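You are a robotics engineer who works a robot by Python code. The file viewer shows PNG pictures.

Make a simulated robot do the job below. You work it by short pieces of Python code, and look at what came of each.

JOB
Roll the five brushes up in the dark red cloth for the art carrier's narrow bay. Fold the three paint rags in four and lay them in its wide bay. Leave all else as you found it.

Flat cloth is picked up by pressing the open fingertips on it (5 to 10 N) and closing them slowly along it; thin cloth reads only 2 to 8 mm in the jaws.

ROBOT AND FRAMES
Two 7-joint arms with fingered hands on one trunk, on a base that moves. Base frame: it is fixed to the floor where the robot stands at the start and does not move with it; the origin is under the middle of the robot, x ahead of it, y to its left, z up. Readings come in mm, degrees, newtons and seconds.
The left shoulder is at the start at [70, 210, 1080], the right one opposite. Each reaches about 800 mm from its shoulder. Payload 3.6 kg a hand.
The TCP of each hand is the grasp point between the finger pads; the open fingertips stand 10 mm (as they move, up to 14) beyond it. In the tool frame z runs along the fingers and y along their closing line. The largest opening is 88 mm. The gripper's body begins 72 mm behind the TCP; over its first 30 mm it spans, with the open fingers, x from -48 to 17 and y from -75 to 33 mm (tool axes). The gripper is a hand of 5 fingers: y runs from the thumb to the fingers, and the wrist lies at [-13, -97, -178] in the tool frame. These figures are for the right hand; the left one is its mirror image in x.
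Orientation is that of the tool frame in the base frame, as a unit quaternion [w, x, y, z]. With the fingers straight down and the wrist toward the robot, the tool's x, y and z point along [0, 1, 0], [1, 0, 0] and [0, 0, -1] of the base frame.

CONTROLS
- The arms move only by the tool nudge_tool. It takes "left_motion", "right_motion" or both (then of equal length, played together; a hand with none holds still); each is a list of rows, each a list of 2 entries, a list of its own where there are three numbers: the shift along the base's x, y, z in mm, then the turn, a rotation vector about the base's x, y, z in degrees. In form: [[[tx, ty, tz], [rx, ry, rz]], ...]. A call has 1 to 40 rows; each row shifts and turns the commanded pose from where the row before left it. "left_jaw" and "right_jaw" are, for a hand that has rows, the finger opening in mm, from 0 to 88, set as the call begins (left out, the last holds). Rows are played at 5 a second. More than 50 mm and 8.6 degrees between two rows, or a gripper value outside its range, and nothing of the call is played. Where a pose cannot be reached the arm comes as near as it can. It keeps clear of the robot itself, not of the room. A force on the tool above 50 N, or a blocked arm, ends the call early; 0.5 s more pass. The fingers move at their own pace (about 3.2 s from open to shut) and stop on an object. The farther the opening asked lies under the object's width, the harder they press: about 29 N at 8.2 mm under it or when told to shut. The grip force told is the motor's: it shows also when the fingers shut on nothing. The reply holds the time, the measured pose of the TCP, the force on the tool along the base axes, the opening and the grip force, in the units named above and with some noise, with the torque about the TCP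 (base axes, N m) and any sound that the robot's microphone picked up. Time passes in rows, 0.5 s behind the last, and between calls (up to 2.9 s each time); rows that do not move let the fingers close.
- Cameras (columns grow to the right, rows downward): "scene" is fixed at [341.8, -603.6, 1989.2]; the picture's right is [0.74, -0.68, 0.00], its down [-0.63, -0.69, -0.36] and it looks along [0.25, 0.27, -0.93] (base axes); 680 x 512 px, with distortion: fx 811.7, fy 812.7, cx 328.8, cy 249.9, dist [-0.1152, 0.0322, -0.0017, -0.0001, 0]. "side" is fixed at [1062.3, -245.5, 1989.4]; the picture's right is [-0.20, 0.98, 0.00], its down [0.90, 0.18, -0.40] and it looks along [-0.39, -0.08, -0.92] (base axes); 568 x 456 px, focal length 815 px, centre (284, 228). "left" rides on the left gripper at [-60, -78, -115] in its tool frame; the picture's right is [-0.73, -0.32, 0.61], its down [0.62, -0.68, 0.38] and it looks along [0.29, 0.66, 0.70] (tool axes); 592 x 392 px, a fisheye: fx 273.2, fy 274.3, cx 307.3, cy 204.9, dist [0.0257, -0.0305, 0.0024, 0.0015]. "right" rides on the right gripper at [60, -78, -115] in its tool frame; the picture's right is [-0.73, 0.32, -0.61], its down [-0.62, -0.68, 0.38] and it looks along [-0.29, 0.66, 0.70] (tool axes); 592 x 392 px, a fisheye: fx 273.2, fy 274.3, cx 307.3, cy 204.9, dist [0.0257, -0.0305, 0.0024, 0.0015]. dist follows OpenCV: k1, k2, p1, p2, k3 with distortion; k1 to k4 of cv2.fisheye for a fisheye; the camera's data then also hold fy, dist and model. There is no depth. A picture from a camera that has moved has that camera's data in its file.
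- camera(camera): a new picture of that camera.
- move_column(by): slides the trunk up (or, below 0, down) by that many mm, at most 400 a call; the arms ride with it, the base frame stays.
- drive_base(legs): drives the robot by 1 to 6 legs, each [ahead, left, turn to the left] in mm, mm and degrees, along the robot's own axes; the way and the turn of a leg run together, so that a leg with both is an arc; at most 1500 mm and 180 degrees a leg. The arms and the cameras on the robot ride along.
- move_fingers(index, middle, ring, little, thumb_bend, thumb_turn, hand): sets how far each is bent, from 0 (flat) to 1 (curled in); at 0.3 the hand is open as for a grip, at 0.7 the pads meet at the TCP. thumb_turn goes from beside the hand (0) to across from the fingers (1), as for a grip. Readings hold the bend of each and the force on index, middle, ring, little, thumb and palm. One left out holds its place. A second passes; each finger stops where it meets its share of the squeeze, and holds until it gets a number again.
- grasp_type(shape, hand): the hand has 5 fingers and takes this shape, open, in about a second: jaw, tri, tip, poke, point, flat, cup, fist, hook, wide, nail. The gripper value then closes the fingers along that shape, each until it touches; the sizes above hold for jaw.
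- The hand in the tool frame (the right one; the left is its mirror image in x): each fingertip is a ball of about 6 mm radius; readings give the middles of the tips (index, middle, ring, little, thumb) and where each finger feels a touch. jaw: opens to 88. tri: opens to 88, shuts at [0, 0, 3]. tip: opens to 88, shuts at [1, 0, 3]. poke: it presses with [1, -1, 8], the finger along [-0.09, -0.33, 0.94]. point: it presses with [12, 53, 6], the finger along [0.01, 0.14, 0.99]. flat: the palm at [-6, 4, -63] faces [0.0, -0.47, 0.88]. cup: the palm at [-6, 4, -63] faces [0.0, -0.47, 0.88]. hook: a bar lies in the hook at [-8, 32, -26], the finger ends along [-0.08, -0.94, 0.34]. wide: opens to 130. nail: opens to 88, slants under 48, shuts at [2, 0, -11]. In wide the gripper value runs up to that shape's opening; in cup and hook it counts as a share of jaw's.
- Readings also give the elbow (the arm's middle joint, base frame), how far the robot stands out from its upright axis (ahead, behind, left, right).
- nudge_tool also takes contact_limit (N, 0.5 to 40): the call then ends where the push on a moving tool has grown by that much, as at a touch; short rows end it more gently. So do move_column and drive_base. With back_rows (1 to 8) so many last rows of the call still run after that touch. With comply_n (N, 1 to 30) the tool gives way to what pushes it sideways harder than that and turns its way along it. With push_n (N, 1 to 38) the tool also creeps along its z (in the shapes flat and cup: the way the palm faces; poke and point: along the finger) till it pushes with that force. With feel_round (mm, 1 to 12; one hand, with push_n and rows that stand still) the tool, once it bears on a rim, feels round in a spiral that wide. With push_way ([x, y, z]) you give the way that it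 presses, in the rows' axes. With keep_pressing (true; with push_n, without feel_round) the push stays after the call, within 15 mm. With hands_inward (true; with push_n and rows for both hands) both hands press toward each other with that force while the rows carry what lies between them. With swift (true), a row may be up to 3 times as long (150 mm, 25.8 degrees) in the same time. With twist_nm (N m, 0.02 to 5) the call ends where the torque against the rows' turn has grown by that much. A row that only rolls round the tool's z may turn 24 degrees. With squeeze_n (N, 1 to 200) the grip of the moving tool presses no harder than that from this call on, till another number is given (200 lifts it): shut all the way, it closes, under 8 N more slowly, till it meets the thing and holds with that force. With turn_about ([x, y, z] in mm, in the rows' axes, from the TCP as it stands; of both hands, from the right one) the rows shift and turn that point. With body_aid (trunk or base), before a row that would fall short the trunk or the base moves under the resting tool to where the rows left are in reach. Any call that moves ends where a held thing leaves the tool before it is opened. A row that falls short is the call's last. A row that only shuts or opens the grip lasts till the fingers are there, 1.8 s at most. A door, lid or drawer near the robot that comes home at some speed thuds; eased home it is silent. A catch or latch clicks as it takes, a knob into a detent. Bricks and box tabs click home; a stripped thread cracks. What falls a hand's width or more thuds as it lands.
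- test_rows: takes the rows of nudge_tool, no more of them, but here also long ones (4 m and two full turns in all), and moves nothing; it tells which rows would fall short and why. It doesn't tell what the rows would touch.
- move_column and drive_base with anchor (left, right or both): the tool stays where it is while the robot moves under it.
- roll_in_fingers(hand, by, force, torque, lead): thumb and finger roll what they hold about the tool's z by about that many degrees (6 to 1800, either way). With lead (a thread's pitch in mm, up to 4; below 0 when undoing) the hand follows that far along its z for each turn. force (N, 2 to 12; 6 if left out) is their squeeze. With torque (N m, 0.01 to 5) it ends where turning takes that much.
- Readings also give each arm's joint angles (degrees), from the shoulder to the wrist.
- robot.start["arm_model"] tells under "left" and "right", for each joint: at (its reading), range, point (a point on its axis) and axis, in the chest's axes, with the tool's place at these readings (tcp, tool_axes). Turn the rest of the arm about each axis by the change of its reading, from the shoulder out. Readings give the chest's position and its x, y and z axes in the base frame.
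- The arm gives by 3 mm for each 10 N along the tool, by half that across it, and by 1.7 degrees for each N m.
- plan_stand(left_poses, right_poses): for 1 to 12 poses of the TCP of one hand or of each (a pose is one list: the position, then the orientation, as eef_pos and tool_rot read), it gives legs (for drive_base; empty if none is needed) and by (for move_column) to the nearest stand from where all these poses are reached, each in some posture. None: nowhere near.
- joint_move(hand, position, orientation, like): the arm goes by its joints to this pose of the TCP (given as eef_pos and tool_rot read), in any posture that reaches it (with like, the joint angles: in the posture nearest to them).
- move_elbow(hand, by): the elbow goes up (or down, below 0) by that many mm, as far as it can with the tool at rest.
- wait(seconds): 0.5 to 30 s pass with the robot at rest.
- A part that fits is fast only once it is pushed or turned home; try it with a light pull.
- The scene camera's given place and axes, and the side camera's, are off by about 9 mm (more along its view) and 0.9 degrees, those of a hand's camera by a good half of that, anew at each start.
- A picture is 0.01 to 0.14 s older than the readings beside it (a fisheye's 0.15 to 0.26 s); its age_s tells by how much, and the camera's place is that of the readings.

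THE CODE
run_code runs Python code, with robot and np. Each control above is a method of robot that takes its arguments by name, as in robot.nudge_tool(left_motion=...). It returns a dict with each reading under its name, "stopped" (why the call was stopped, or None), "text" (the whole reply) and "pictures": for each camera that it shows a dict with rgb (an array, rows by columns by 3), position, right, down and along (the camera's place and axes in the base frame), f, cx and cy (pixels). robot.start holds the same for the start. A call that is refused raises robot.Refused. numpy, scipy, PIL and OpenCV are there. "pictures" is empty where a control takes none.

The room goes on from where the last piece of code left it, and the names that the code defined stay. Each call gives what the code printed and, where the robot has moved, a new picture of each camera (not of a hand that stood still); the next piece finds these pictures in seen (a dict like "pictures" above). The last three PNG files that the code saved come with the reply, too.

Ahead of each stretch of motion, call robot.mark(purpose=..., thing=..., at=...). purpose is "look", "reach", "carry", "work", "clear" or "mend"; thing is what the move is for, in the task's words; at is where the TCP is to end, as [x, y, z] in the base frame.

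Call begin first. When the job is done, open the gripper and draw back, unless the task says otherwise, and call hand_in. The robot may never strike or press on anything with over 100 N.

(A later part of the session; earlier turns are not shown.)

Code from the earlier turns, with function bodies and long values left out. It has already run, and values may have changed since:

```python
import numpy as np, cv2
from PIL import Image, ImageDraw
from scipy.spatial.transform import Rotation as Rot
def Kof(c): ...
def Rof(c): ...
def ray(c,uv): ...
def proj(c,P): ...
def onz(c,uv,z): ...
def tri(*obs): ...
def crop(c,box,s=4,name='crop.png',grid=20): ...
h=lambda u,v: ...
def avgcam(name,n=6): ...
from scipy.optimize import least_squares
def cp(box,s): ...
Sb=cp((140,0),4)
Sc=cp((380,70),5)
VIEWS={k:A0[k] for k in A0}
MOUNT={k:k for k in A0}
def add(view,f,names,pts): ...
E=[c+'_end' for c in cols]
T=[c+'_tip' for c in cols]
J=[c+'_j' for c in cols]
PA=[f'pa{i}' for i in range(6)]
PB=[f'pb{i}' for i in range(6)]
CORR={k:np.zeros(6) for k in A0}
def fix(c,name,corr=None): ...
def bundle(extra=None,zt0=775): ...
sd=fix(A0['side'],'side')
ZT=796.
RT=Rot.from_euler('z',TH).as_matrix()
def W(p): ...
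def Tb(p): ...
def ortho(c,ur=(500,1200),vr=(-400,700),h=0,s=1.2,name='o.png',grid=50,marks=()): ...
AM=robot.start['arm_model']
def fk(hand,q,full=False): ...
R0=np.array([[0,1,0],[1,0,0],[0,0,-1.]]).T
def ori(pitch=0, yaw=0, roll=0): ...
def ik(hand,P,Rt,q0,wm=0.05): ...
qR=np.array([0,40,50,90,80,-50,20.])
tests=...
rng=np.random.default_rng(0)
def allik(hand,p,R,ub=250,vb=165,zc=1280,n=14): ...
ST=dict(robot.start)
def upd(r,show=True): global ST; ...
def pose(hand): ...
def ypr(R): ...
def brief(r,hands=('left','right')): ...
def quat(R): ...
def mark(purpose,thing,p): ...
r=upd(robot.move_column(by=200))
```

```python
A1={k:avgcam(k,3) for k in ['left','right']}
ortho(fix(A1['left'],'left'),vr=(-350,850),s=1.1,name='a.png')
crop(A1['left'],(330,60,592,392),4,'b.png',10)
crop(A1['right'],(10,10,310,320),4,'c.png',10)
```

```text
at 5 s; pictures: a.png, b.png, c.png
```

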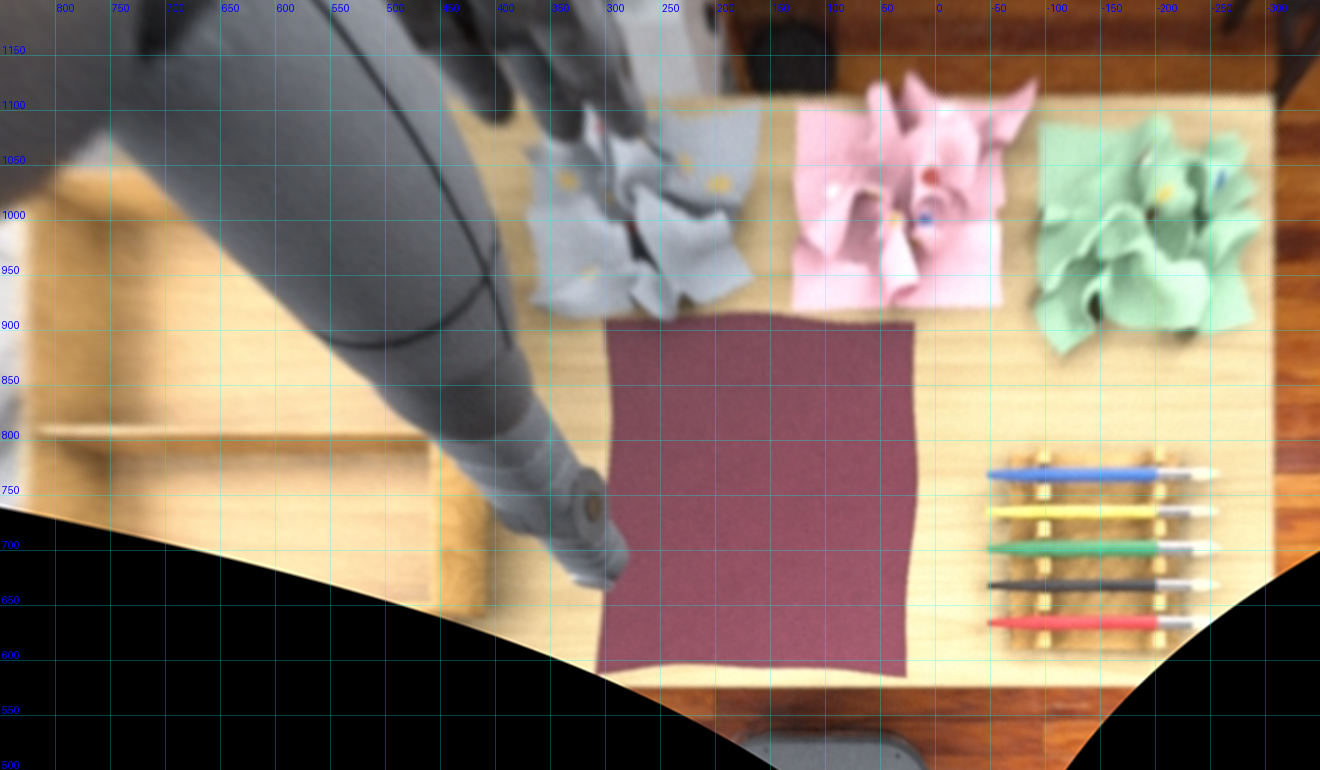

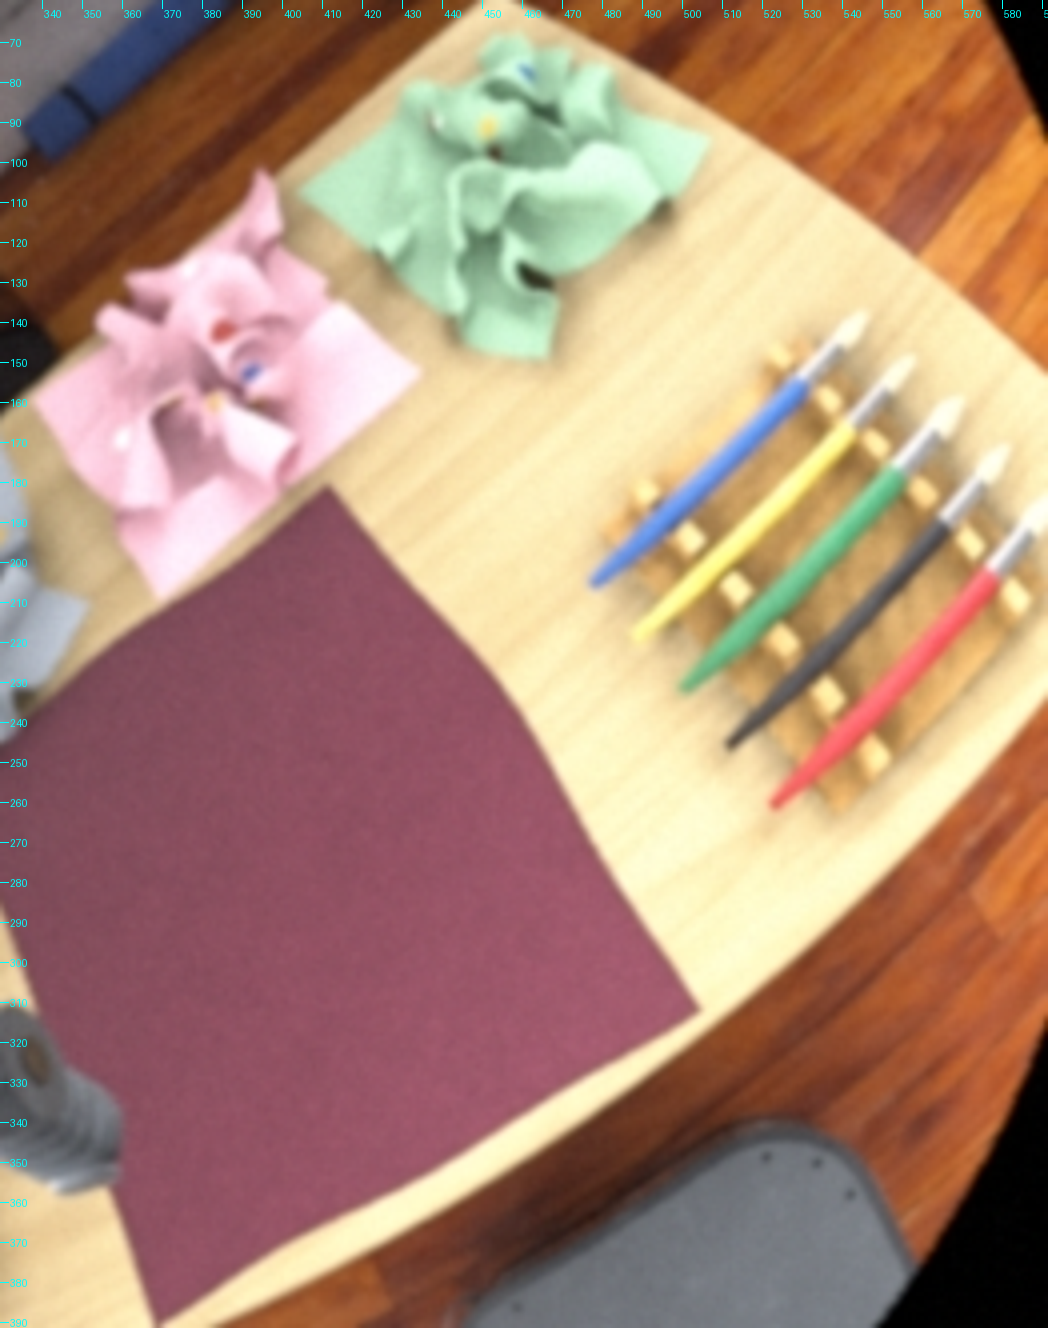

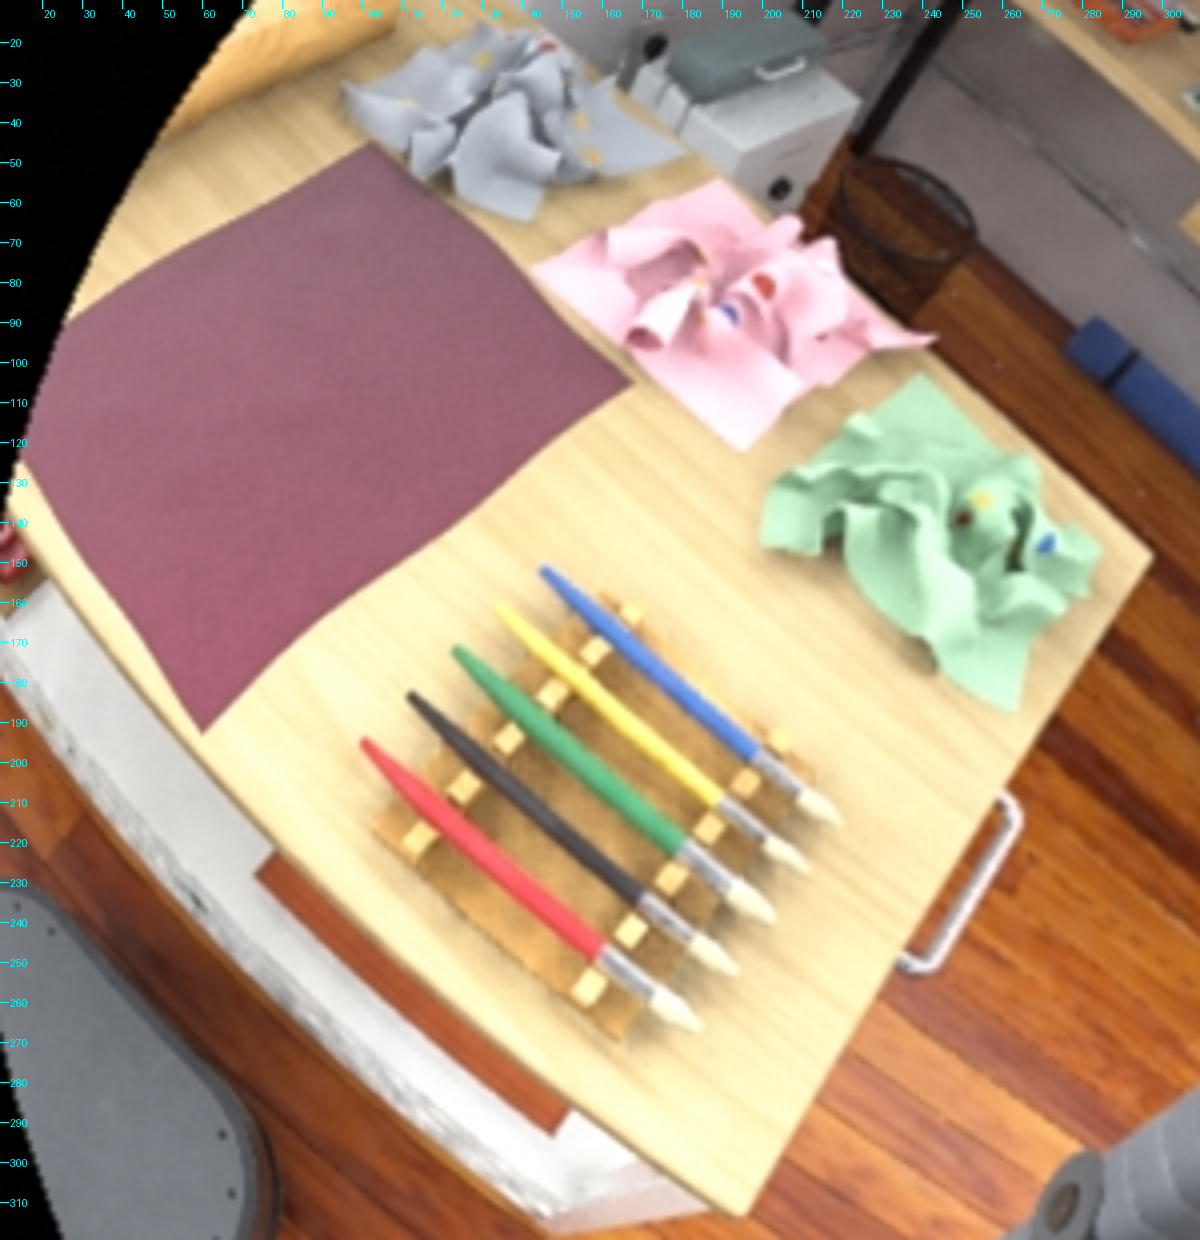

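```python
VIEWS['l1']=A1['left'];MOUNT['l1']='left';VIEWS['r1']=A1['right'];MOUNT['r1']='right'
f=cp((330,60),4)
add('l1',f,E,[(771,807),(727,747),(681,692),(634,639),(591,586)])
add('l1',f,J,[(994,572),(947,520),(899,471),(851,426),(804,380)])
add('l1',f,T[1:],[(1007,446),(960,398),(913,356),(865,312)])
add('l1',f,PA,[(874,756),(828,696),(783,640),(736,588),(690,539),(646,493)])
add('l1',f,PB,[(1016,596),(970,543),(923,492),(876,444),(828,400),(780,357)])
add('l1',f,['F_cNR','F_cFR','F_pNR','F_pNL','F_gNR','F_gFL','F_pFL','pFR','gNL'],[(702,1010),(328,484),(422,372),(161,601),(712,139),(297,190),(33,399),(262,167),(548,359)])
f=cp((10,10),4)
add('r1',f,E,[(362,741),(409,695),(455,650),(499,609),(542,570)])
add('r1',f,J,[(601,953),(644,899),(683,847),(720,800),(756,756)])
add('r1',f,T,[(701,1027),(738,972),(775,919),(808,869),(841,823)])
add('r1',f,PA,[(419,839),(464,788),(508,739),(552,693),(595,651),(629,613)][:5])
add('r1',f,PB,[(589,987),(631,931),(671,878),(709,828),(746,782),(779,740)])
add('r1',f,['F_cNR','F_cFR','F_pNR','F_pNL','F_gNR','F_gFL','F_pFL','pFR','gNL','F_cFL','yNR','yNL','F_yFR','F_tFR'],[(202,735),(635,382),(745,452),(528,271),(1016,714),(920,371),(720,178),(938,338),(760,545),(370,141),(531,221),(342,82),(690,152),(1155,556)])
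add('scene',Sc,['F_gFL','gNL'],[(833,618),(296,910)]); add('scene',Sb,['F_pFL','F_cFL'],[(1397,352),(826,206)])
X,zt=bundle(zt0=796)
for k in CORR: print(k,np.round(CORR[k],2).tolist())
for n in X:
    if not n.startswith(('pa','pb')): print(n,Tb(X[n]))
mark('reach','the dark red cloth',(610,360,130))
r=upd(robot.joint_move(hand='left',position=W((610,360,130)).tolist(),orientation=quat(ori(-15)),like=[0,35,-45,120,-10,-55,55]))
mark('reach','the red brush',(631,-136,95))
r=upd(robot.joint_move(hand='right',position=W((631,-136,95)).tolist(),orientation=quat(ori(0)),like=[0,55,-35,118,10,-52,50]))
```

```text
cost 72.60769682231845 432 zt 794.2190272464483 2.672805357703771 pt sd [3.3 3.3 2.8]
scene [1.91, -2.02, -5.35, -0.97, 0.01, -0.18]
side [1.58, 3.37, 6.77, 0.23, -0.61, -0.55]
left [-2.91, -1.01, 0.43, -0.02, -0.01, -0.32]
right [-2.48, 4.25, -4.33, -0.36, -0.32, 0.41]
F_cFL [910.2 305.   -1. ]
F_cFR [908.1  22.2  -1.6]
F_cNR [583.   29.8  -1. ]
F_gFL [1087.3  -92.2   -0.5]
F_gNR [ 907.3 -288.2   -0.9]
F_pFL [1104.   127.8   -0.4]
F_pNL [918.1 133.   -0.1]
F_pNR [922.3 -58.5  -0.2]
F_tFR [1111.7 -307.    -1.5]
F_yFR [1105.7  162.4   -0.6]
black_end [663.  -40.3  20.9]
black_j [ 663.  -185.9   21.2]
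black_tip [ 663.5 -240.9   19.9]
blue_end [759.5 -40.   21.2]
blue_j [ 759.4 -186.2   21. ]
blue_tip [ 759.7 -240.6   20.3]
gNL [ 873.3 -109.1    5.2]
green_end [695.1 -40.   21.8]
green_j [ 695.1 -186.    22.4]
green_tip [ 695.8 -240.9   20.8]
pFR [1103.1  -84.5   20.3]
red_end [630.7 -39.9  21.3]
red_j [ 630.4 -186.1   22. ]
red_tip [ 631.1 -240.9   20.4]
yNL [917.5 364.6  12.8]
yNR [947.2 168.3   0. ]
yellow_end [727.5 -39.7  20.4]
yellow_j [ 727.5 -186.2   20.1]
yellow_tip [ 727.9 -240.4   19.6]
t 9.5 stopped None
 L p [610.5 359.6 129.9] pyr [-15.1   0.1  -0.1] F [-0.3 -0.5 -0.2] w 87.8 g 0.2 ff [0.1, 0.0, 0.0, 0.0, 0.0, 0.0] q [-18, 48, -29, 141, -15, -65, 60]
 R p [ 564.6 -260.   387.5] pyr [ 0.1 -0.1  0.1] F [ 0.1 -0.5 -0.5] w 87.6 g 0.0 ff [0.0, 0.1, 0.0, 0.0, 0.0, 0.0] q [-64, 62, 92, 135, 88, -81, 18]
t 13.2 stopped None
 L p [611.1 359.5 129.8] pyr [-14.9   0.1  -0.1] F [-0.2 -0.3  0.6] w 87.8 g 0.1 ff [0.1, 0.0, 0.1, 0.1, 0.0, 0.0] q [-18, 48, -29, 141, -15, -65, 60]
 R p [ 631.4 -136.    94.5] pyr [-0.1  0.1 -0.1] F [ 0.1 -0.3  0.1] w 87.6 g 0.1 ff [0.0, 0.0, 0.1, 0.0, 0.1, 0.0] q [-14, 68, -22, 127, 18, -53, 58]
at 13 s; pictures: scene, right, left, side
```

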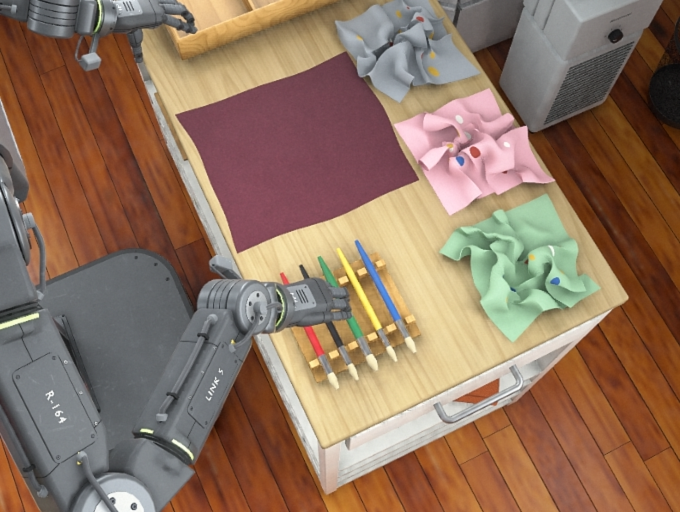

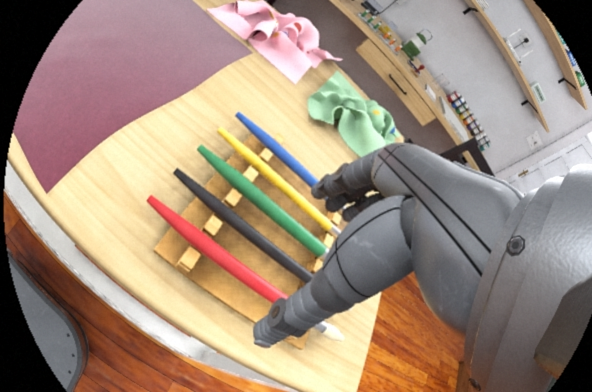

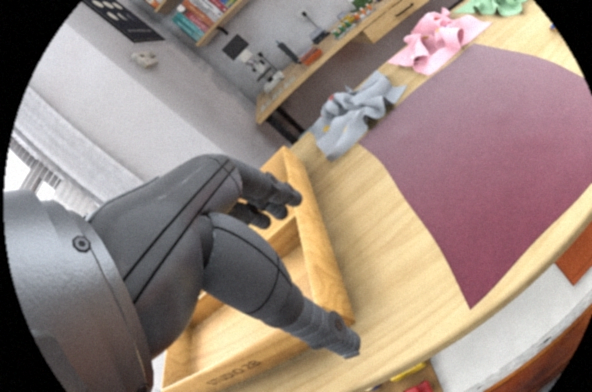

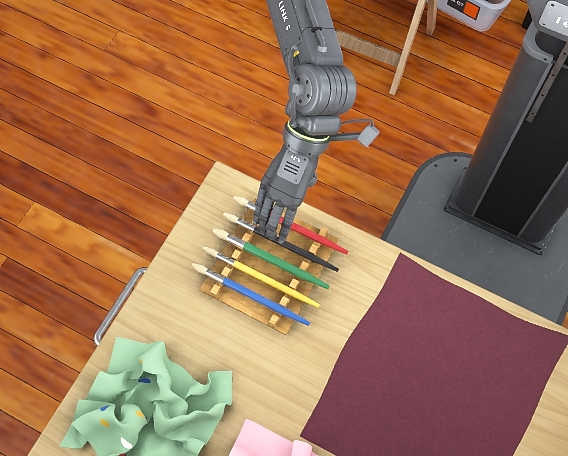

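```python
A2={k:avgcam(k,3) for k in ['left','right']}
def tips(hand):
    p,R=pose(hand); return p+np.array(ST[hand+'_fingertips'])@R.T
def overlay(c,name,pts,box,s,fn,rad=None):
    c=fix(c,name); im=crop(c,box,s,fn,10); d=ImageDraw.Draw(im)
    for i,p in enumerate(pts):
        uv=proj(c,W(p))[0]; x=(uv[0]-box[0]+.5)*s;y=(uv[1]-box[1]+.5)*s
        rr=3 if rad is None or not rad[i] else s*c['f']*rad[i]/np.linalg.norm(W(p)-c['position'])
        d.ellipse([x-rr,y-rr,x+rr,y+rr],outline='magenta')
    im.save(fn)
pts=[Tb(x) for x in X.values()]
overlay(A2['right'],'right',pts+list(tips('right')),(30,40,370,360),4,'a.png',[0]*len(pts)+[6]*5)
overlay(A2['left'],'left',pts+list(tips('left')),(230,20,560,370),4,'b.png',[0]*len(pts)+[6]*5)
```

```text
at 13 s; pictures: a.png, b.png
```

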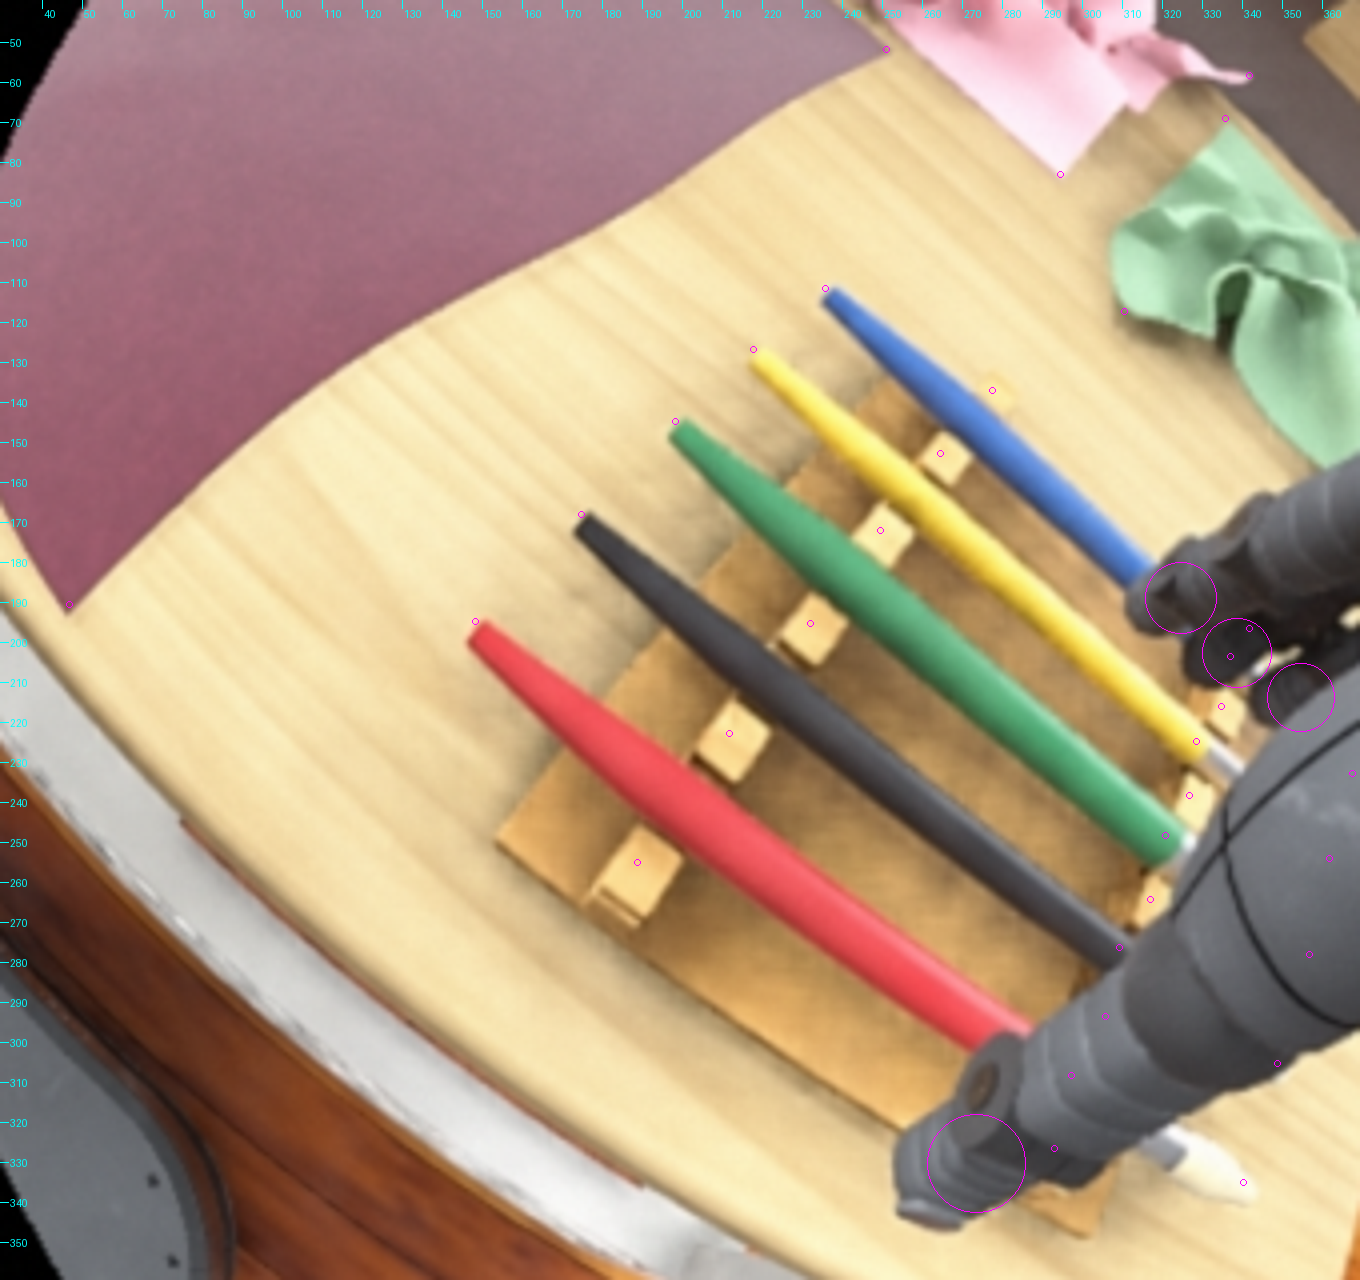

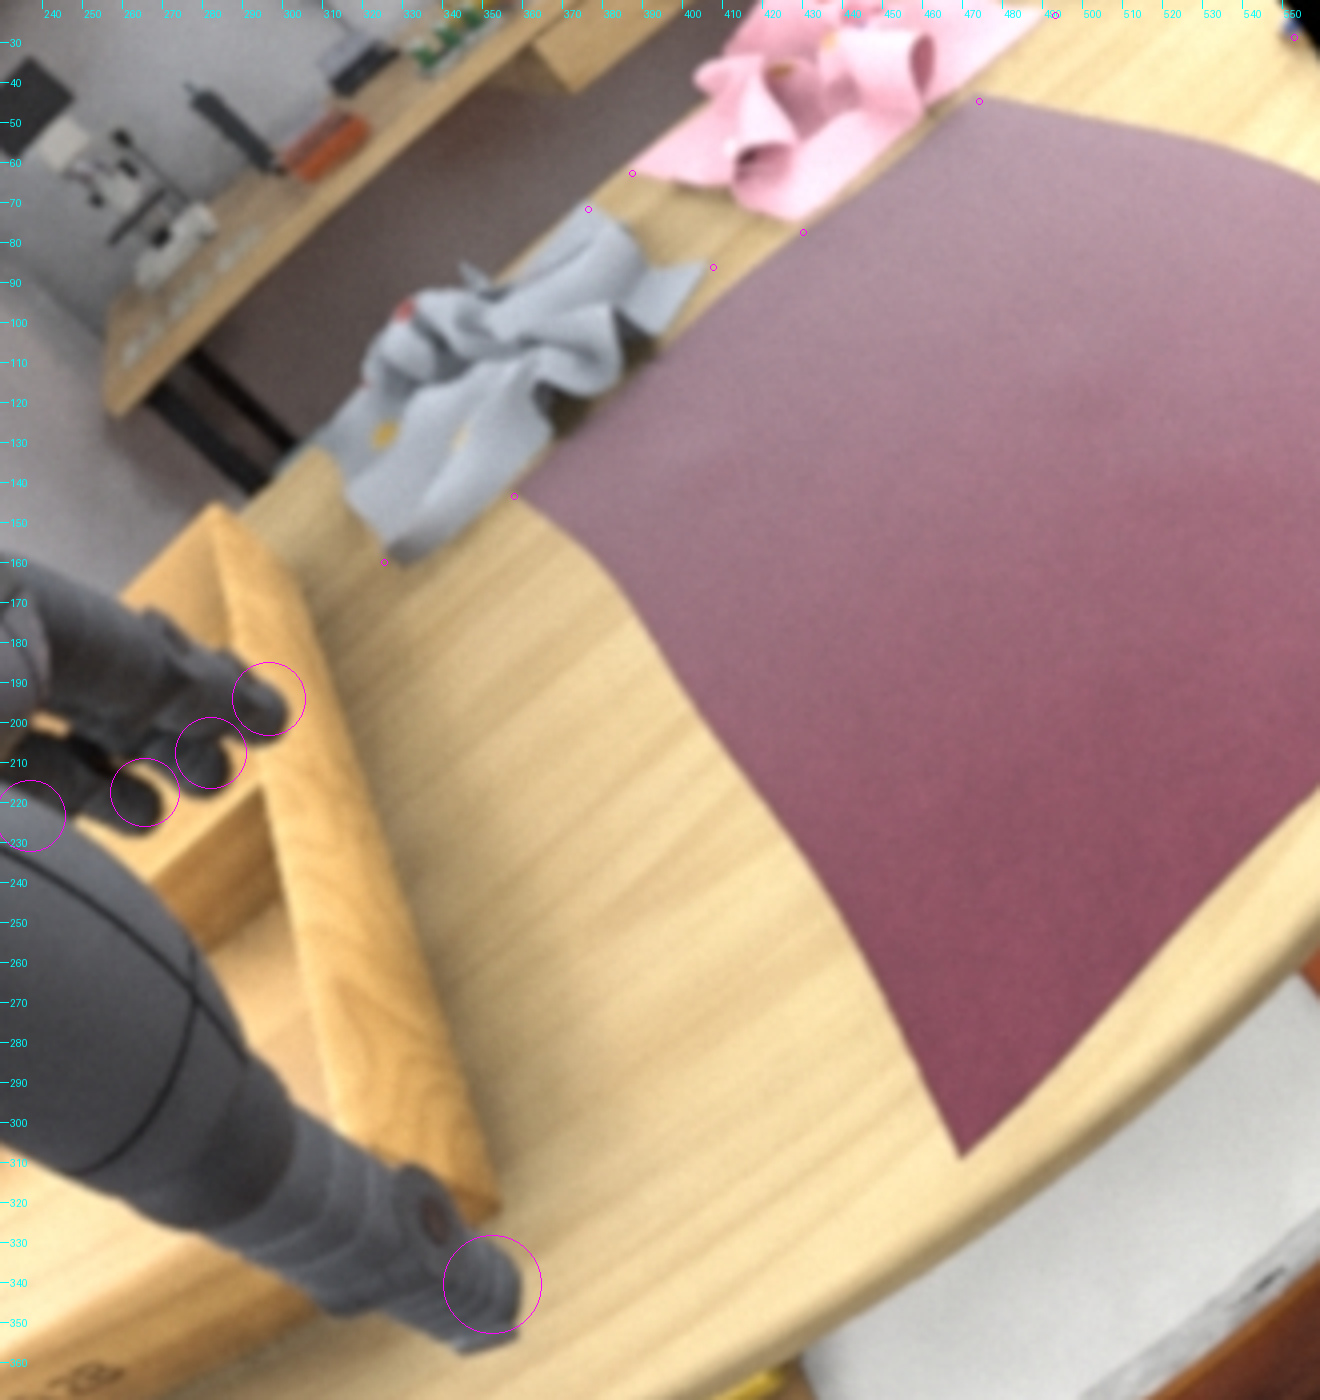

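```python
VIEWS['l2']=A2['left'];MOUNT['l2']='left';VIEWS['r2']=A2['right'];MOUNT['r2']='right'
fr=cp((30,40),4); fl_=cp((230,20),4)
add('r2',fr,E,[(477,629),(581,521),(677,427),(756,354),(829,293)])
add('r2',fr,PA,[(638,871),(733,741),(813,630),(883,537),(945,458)])
add('r2',fr,['F_cNR','F_cFR','F_pNR','red_tip','yellow_j','pFR'],[(67,615),(888,53),(1061,179),(1254,1190),(1207,750),(1250,78)])
add('l2',fl_,['F_cNL','F_cFL','F_cFR','yNR','F_pNL'],[(962,1160),(515,492),(976,94),(708,260),(797,223)])
add('scene',Sb,['F_cNL'],[(141,458)]); add('l1',cp((330,60),4),['F_cNL'],[(157,1326)])
TIPOBS=[('r2','right',W(tips('right')[[0,1,4]]),np.array([fr(1161,600),fr(1217,656),fr(942,1181)])),
        ('l2','left',W(tips('left')[[0,1,2,4]]),np.array([fl_(251,709),fl_(194,764),fl_(129,803),fl_(472,1306)]))]
def extra(X,zt,C):
    return np.concatenate([((proj(fix(VIEWS[v],m,C[m]),P)-uv)/0.8).ravel() for v,m,P,uv in TIPOBS])
X,zt=bundle(extra,zt0=795)
print(extra(X,zt,CORR)*.8)
for k in CORR: print(k,np.round(CORR[k],2).tolist())
for n in X:
    if not n.startswith(('pb',)): print(n,Tb(X[n]))
```

```text
cost 114.65207289139772 493 zt 795.9986313096466 0.721659512356569 pt sd [1.3 0.8 0.9]
[ 0.   0.1  0.2 -0.1  1.1 -1.9  0.5  1.   0.3  0.7  0.1  0.8 -0.2 -0.7]
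scene [2.05, -1.67, -3.5, -0.87, -0.11, -0.34]
side [0.37, 3.49, 9.51, 0.14, -0.5, -0.79]
left [-0.71, -2.41, 0.77, -0.32, -0.16, -0.26]
right [0.98, 2.85, -2.73, -0.08, -0.33, 0.43]
F_cFL [911.4 298.7   0.7]
F_cFR [908.4  16.9   0.3]
F_cNL [589.  308.5   0.8]
F_cNR [584.3  25.8   0.6]
F_gFL [1086.7  -97.5    1.3]
F_gNR [ 906.7 -292.3    1.2]
F_pFL [1103.8  121.5    1.2]
F_pNL [918.7 127.1   2.5]
F_pNR [922.4 -63.4   1.2]
F_tFR [1110.6 -311.4    0.1]
F_yFR [1105.5  156.     1.1]
black_end [664.1 -44.2  22.6]
black_j [ 663.6 -189.4   23.3]
black_tip [ 663.9 -244.2   22.3]
blue_end [760.3 -44.5  22.9]
blue_j [ 759.6 -190.1   23.1]
blue_tip [ 759.7 -244.2   22.6]
gNL [ 873.2 -113.8    7.6]
green_end [696.1 -44.2  23.6]
green_j [ 695.6 -189.6   24.4]
green_tip [ 696.  -244.3   23.1]
pFR [1103.4  -89.5   20.4]
pa0 [617.  -93.6  20.6]
pa1 [649.4 -94.1  20.7]
pa2 [681.5 -94.1  20.8]
pa3 [713.6 -94.2  20.7]
pa4 [745.6 -94.3  20.9]
pa5 [777.3 -94.6  20.7]
red_end [632.1 -43.8  22.9]
red_j [ 631.1 -189.4   24. ]
red_tip [ 631.6 -244.4   24. ]
yNL [919.1 358.4  13.5]
yNR [947.5 162.1   3.4]
yellow_end [728.4 -44.   22.2]
yellow_j [ 727.4 -190.4   23.2]
yellow_tip [ 728.1 -243.9   22. ]
at 13 s; pictures: none, as the robot has not moved
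```

```python
from scipy.interpolate import PchipInterpolator, CubicHermiteSpline
CMD={}
def sync(hand): p,R=pose(hand); CMD[hand]=(p.copy(),ypr(R))
sync('left');sync('right')
def rows_for(hand,keys,ease=(True,True)):
    # keys: (row index, position in table frame, (pitch,yaw,roll) or None)
    p0,a0=CMD[hand]; ks=[0];V=[np.r_[p0,a0]]
    for k in keys:
        a=V[-1][3:] if len(k)<3 or k[2] is None else np.r_[np.atleast_1d(k[2]),0,0][:3]
        ks.append(k[0]);V.append(np.r_[V[-1][:3] if k[1] is None else k[1],a])
    ks=np.array(ks,float);V=np.array(V,float)
    D=PchipInterpolator(ks,V).derivative()(ks)
    if ease[0]: D[0]=0
    if ease[1]: D[-1]=0
    S=CubicHermiteSpline(ks,V,D)(np.arange(int(ks[-1])+1))
    return torows(S),S
def torows(S):
    rows=[]
    for a,b in zip(S[:-1],S[1:]):
        dR=Rot.from_matrix(ori(*b[3:])@ori(*a[3:]).T).as_rotvec(degrees=True)
        rows.append([np.round(RT@(b[:3]-a[:3]),3).tolist(),np.round(RT@dR,3).tolist()])
    return rows
def go(L=None,R=None,lj=None,rj=None,test=False,show=True,**kw):
    a={};ends={}
    for hd,keys,j in (('left',L,lj),('right',R,rj)):
        if keys is None: continue
        rows,S=rows_for(hd,keys); a[hd+'_motion']=rows; ends[hd]=S[-1]
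        if j is not None and not test: a[hd+'_jaw']=j
    if test:
        r=robot.test_rows(**a); print(r['text']); return r
    r=robot.nudge_tool(**a,**kw); upd(r,False)
    for hd in ends:
        if r['stopped'] or 'push_n' in kw or 'comply_n' in kw: sync(hd)
        else:
            CMD[hd]=(ends[hd][:3].copy(),ends[hd][3:].copy())
    if show: brief(r,list(ends))
    return r
mark('reach','the red brush',(631.5,-141,25.5))
r=upd(robot.grasp_type(shape='tri',hand='right'),False); print(r['right_fingertips'],r['right_bend'])
r=go(R=[(12,(631.5,-141,50),(0,0,0))],rj=22,squeeze_n=10); print(r['right_fingertips'],r['right_bend'])
```

```text
[[7.0, 48.8, 1.8], [-6.7, 49.8, 3.2], [-21.4, -6.8, -44.3], [-30.1, -7.1, -48.4], [0.1, -49.7, 0.8]] [0.31, 0.3, 0.93, 0.93, 0.3, 0.97]
t 17.7 stopped None
 R p [ 631.5 -141.1   51.2] pyr [-0.1  0.1 -0.1] F [0.  0.  0.1] w 21.8 g 0.1 ff [0.1, 0.0, 0.0, 0.0, 0.1, 0.0] q [-14, 62, -25, 120, 14, -48, 55]
  ["right joints allow a turn about the tool's z of: [40.0, -30.0]"]
[[8.1, 16.8, 3.1], [-7.3, 17.1, 2.5], [-20.5, -5.9, -46.1], [-29.8, -6.4, -52.1], [0.2, -17.9, 2.8]] [0.6, 0.6, 0.95, 0.96, 0.6, 1.0]
at 18 s; pictures: scene, right, side
```

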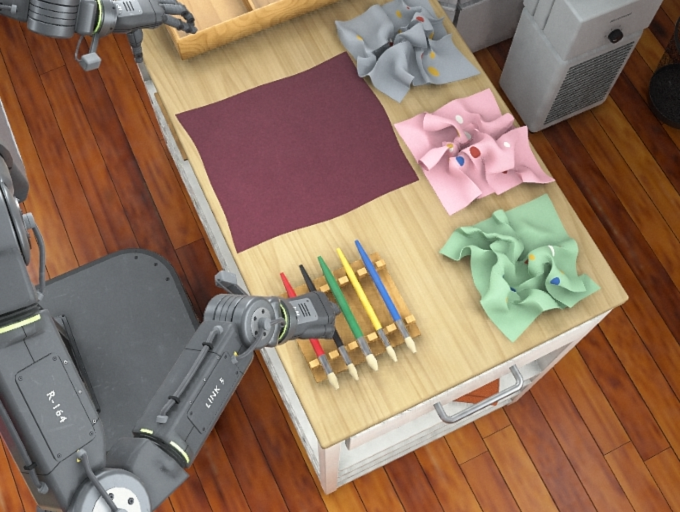

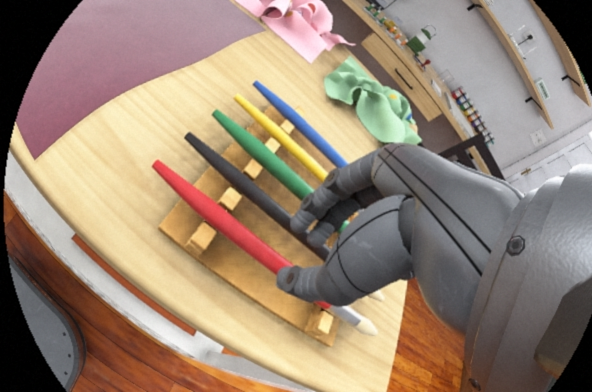

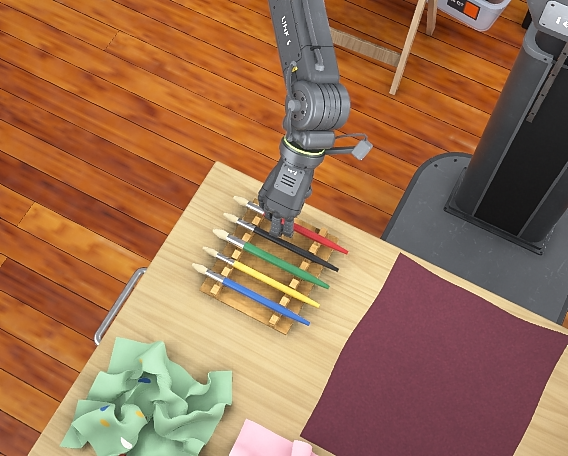

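```python
sync('right')
r=go(R=[(4,(630.3,-141,26))],contact_limit=5)
if not r['stopped']:
    r=go(R=[(4,(631.3,-141,26))],rj=0,squeeze_n=10); print(r['right_fingertips'])
    mark('carry','the red brush',(660,165,14))
    r=go(R=[(4,(632,-135,62))]); print(r['right_fingertips'])
```

```text
t 19.5 stopped stopped in row 4 (right hand): the force on the tool changed by as much as was asked; the commanded pose now lies on the row's line, as far along as the tool got
 R p [ 630.6 -140.5   32.8] pyr [-0.2  0.1 -0.1] F [0.  0.2 1.3] w 21.6 g 0.0 ff [0.0, 1.3, 0.0, 0.1, 0.1, 0.1] q [-14, 60, -26, 117, 12, -46, 55]
  ["right joints allow a turn about the tool's z of: [40.0, -30.0]", "stopped in row 4 (right hand): the force on the tool changed by as much as was asked; the commanded pose now lies on the row's line, as far along as the tool got"]
at 19 s; pictures: scene, right, side
```

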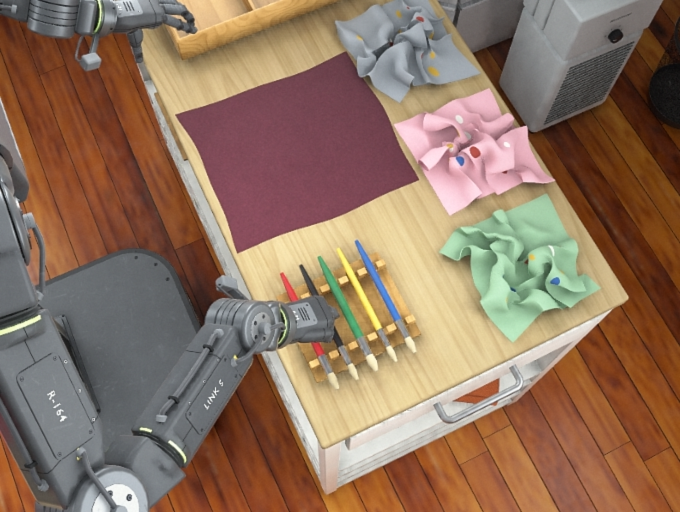

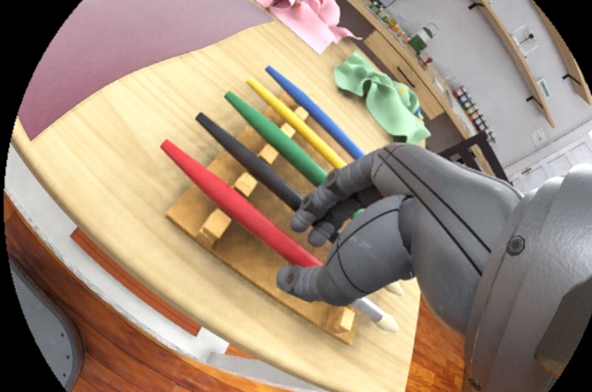

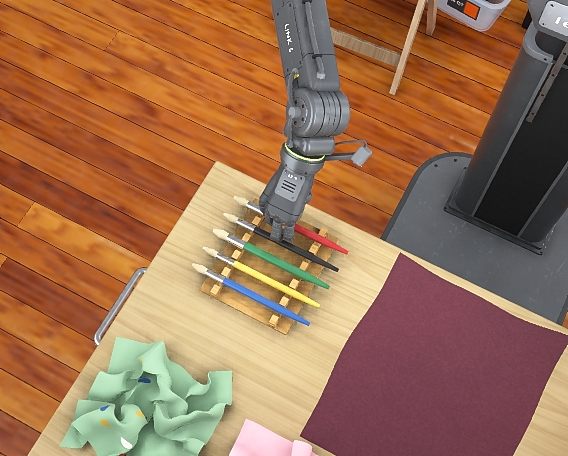

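```python
print(r['text'])
c=avgcam('right',3)
overlay(c,'right',list(tips('right')),(230,130,430,330),6,'a.png',[6]*5)
c=avgcam('side',3); overlay(c,'side',list(tips('right')),(220,140,360,300),7,'b.png',[6]*5)
```

```text
t: 19.5
left_eef_pos: [690.4, 161.5, 925.8]
left_tool_rot: [0.105, 0.798, 0.589, 0.076]
left_contact_force: [-0.5, -0.3, 0.1]
left_moment: [0.03, -0.06, 0.03]
left_gripper_width: 87.8
left_gripper_force: 0.0
left_shape: jaw
left_bend: [0.3, 0.3, 0.3, 0.3, 0.3, 0.97]
left_finger forces: [0.0, 0.1, 0.0, 0.1, 0.1, 0.0]
left_fingertips: [[-5.2, 49.3, 1.9], [9.2, 49.8, 2.7], [22.8, 50.7, -0.1], [35.5, 48.1, -16.3], [-0.2, -49.7, 1.2]]
left_joint angles: [-18.1, 48.0, -28.7, 140.8, -14.7, -65.1, 59.5]
left_elbow: [442.0, 483.0, 1068.0]
right_eef_pos: [560.3, -321.7, 828.8]
right_tool_rot: [0.002, 0.805, 0.593, 0.0]
right_contact_force: [0.1, 0.2, 1.3]
right_moment: [-0.01, 0.0, 0.02]
right_gripper_width: 21.6
right_gripper_force: 0.0
right_shape: tri
right_bend: [0.6, 0.6, 0.95, 0.96, 0.6, 1.0]
right_finger forces: [0.0, 1.3, 0.0, 0.1, 0.1, 0.1]
right_fingertips: [[8.1, 16.8, 3.1], [-6.4, 16.8, 4.4], [-20.5, -5.9, -46.1], [-29.8, -6.4, -52.1], [0.2, -17.9, 2.8]]
right_touch: [-, [-6.5, 30.0, 2.7], -, -, -]
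right_joint angles: [-13.6, 59.9, -26.3, 117.0, 11.7, -46.4, 54.7]
right_elbow: [202.0, -382.0, 1114.0]
right joints allow a turn about the tool's z of: [40.0, -30.0]
trunk travel left (down, up): [-816.0, 124.0]
robot x, y, heading: [289.2, 80.9, -17.3]
stands out: [430.0, 270.0, 500.0, 550.0]
chest position: [289.1, 81.5, 1280.4]
chest axes: [[0.9543, -0.2988, -0.001], [0.2988, 0.9543, 0.0003], [0.0008, -0.0006, 1.0]]
stopped in row 4 (right hand): the force on the tool changed by as much as was asked; the commanded pose now lies on the row's line, as far along as the tool got
at 19 s; pictures: a.png, b.png
```

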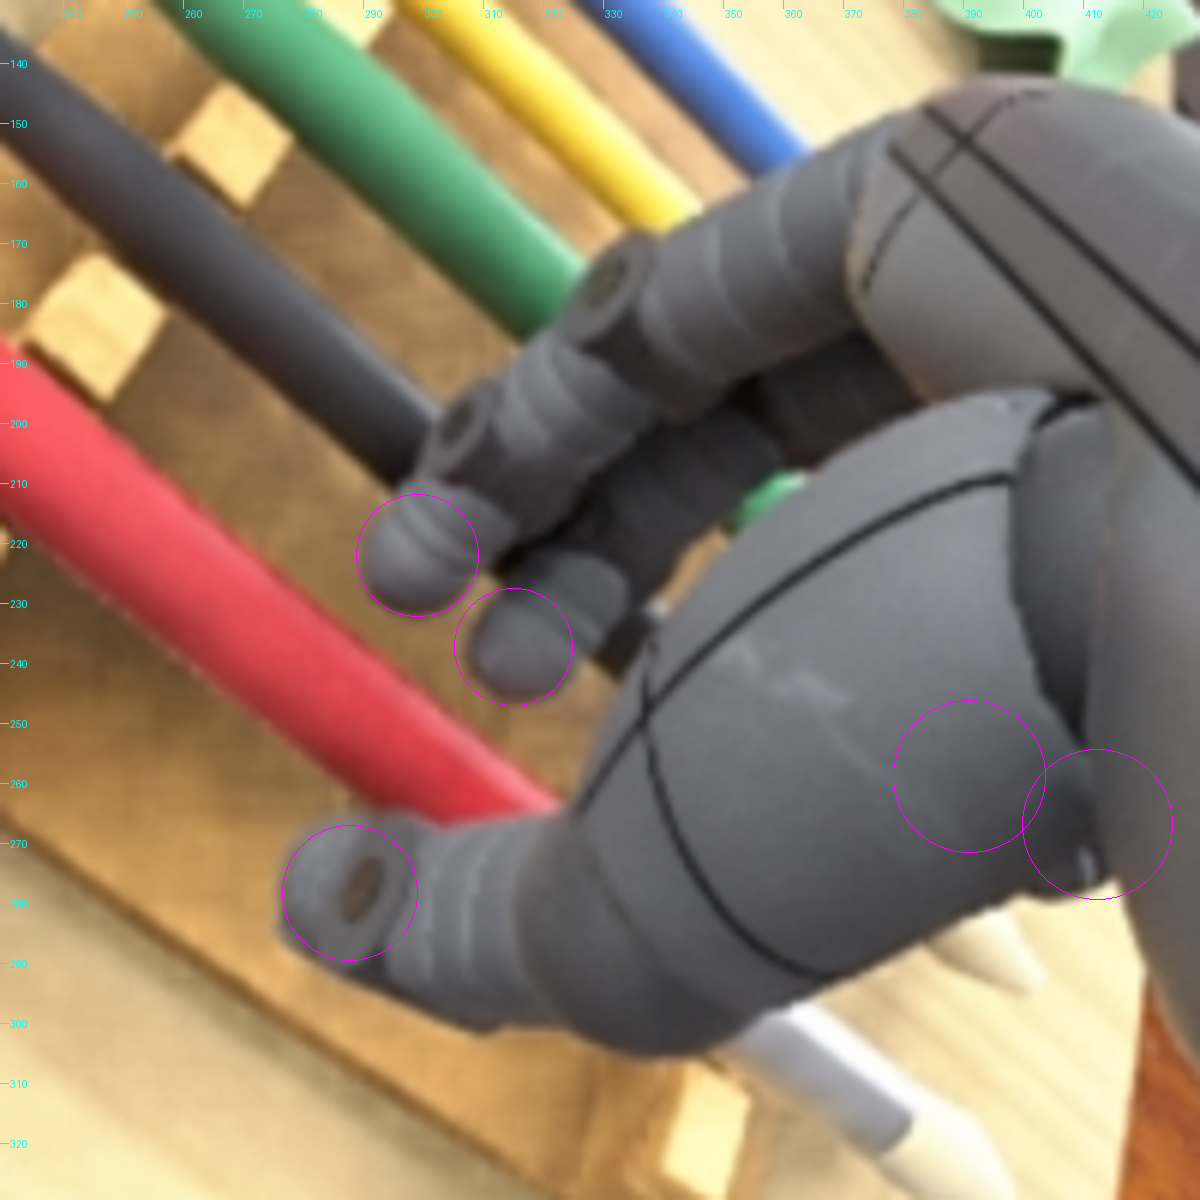

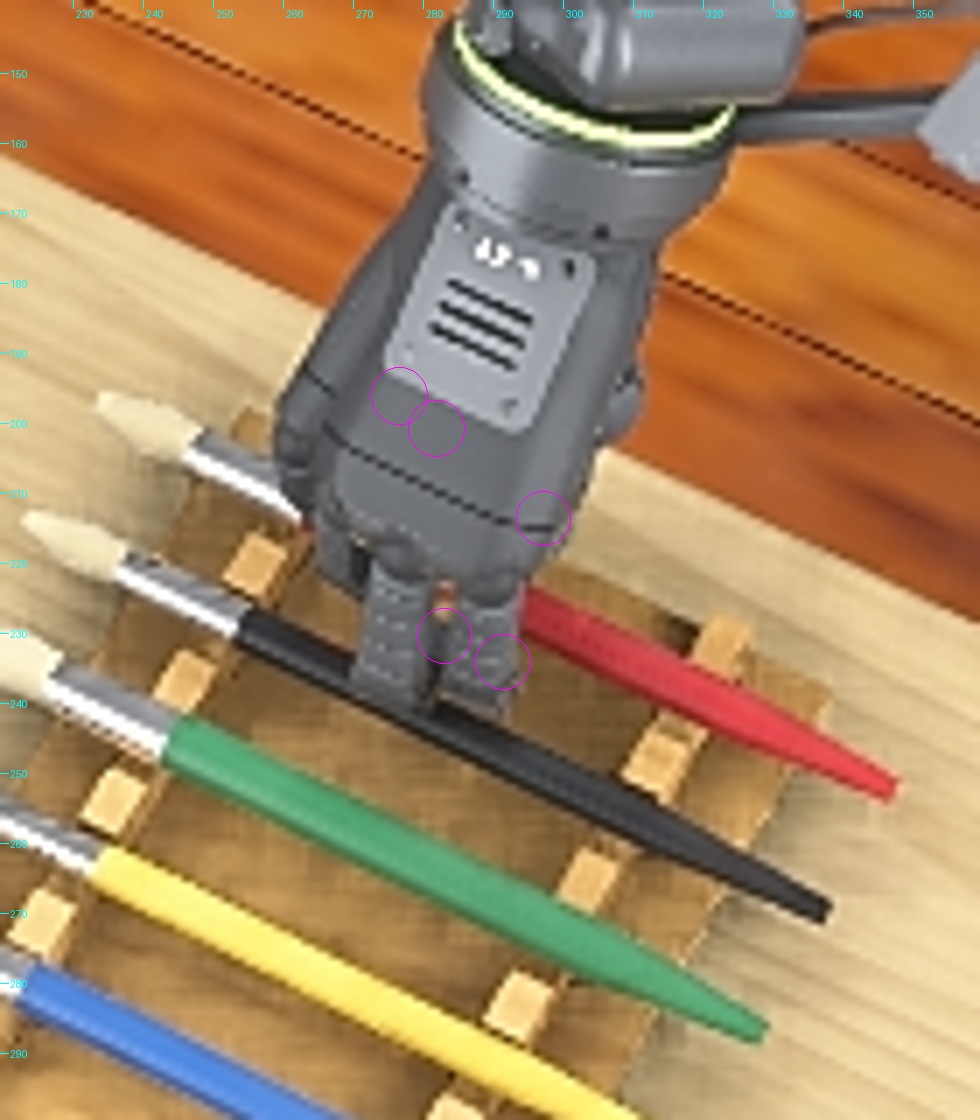

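```python
mark('reach','the red brush',(631,-141,25.7))
r=go(R=[(2,(630.4,-141,32.5),(-9,0,0)),(6,(630.7,-141,25.7),(-15,0,0))],contact_limit=5)
if not r['stopped']:
    r=go(R=[(4,(631,-141,25.7))],rj=0,squeeze_n=10); print(r['right_fingertips'],r.get('right_touch'))
    mark('carry','the red brush',(668,165.5,13))
    r=go(R=[(4,(631,-137,62))]); print(r['right_fingertips'],r.get('right_touch'))
```

```text
t 21.1 stopped None
 R p [ 629.6 -141.4   25.6] pyr [-14.5   0.1   0.1] F [-0.7 -0.4  0.9] w 22.3 g 0.1 ff [0.0, 0.1, 0.0, 0.0, 0.0, 0.1] q [-27, 51, -16, 115, -13, -33, 63]
  ["right joints allow a turn about the tool's z of: [90.0, -50.0]"]
t 23.3 stopped None
 R p [ 629.6 -141.4   25.4] pyr [-14.5   0.1   0.1] F [-0.6 -0.5  0.9] w 3.4 g 10.6 ff [0.3, 0.0, 0.0, 0.0, 0.1, 0.0] q [-27, 50, -16, 115, -13, -33, 63]
  ["right joints allow a turn about the tool's z of: [90.0, -50.0]"]
[[7.1, 5.6, 2.9], [-7.7, 5.4, 0.7], [-21.6, -6.3, -54.2], [-30.5, -5.9, -58.9], [-0.3, -0.3, -0.2]] [[7.2, 8.8, -14.0], None, None, None, None]
t 24.8 stopped None
 R p [ 630.  -137.4   61.5] pyr [-14.5   0.1   0.1] F [-0.6 -0.4 -0.8] w 0.0 g 10.1 ff [2.4, 0.1, 0.0, 0.0, 3.0, 0.0] q [-29, 55, -14, 122, -9, -38, 63]
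  ["right joints allow a turn about the tool's z of: [80.0, -40.0]"]
[[8.1, 4.9, 4.1], [-6.9, 3.8, 2.6], [-20.5, -5.8, -46.2], [-29.4, -6.4, -51.6], [0.0, -5.6, 3.4]] [[6.8, 4.8, -12.0], None, None, None, [1.7, -6.8, -13.0]]
at 25 s; pictures: scene, right, side
```

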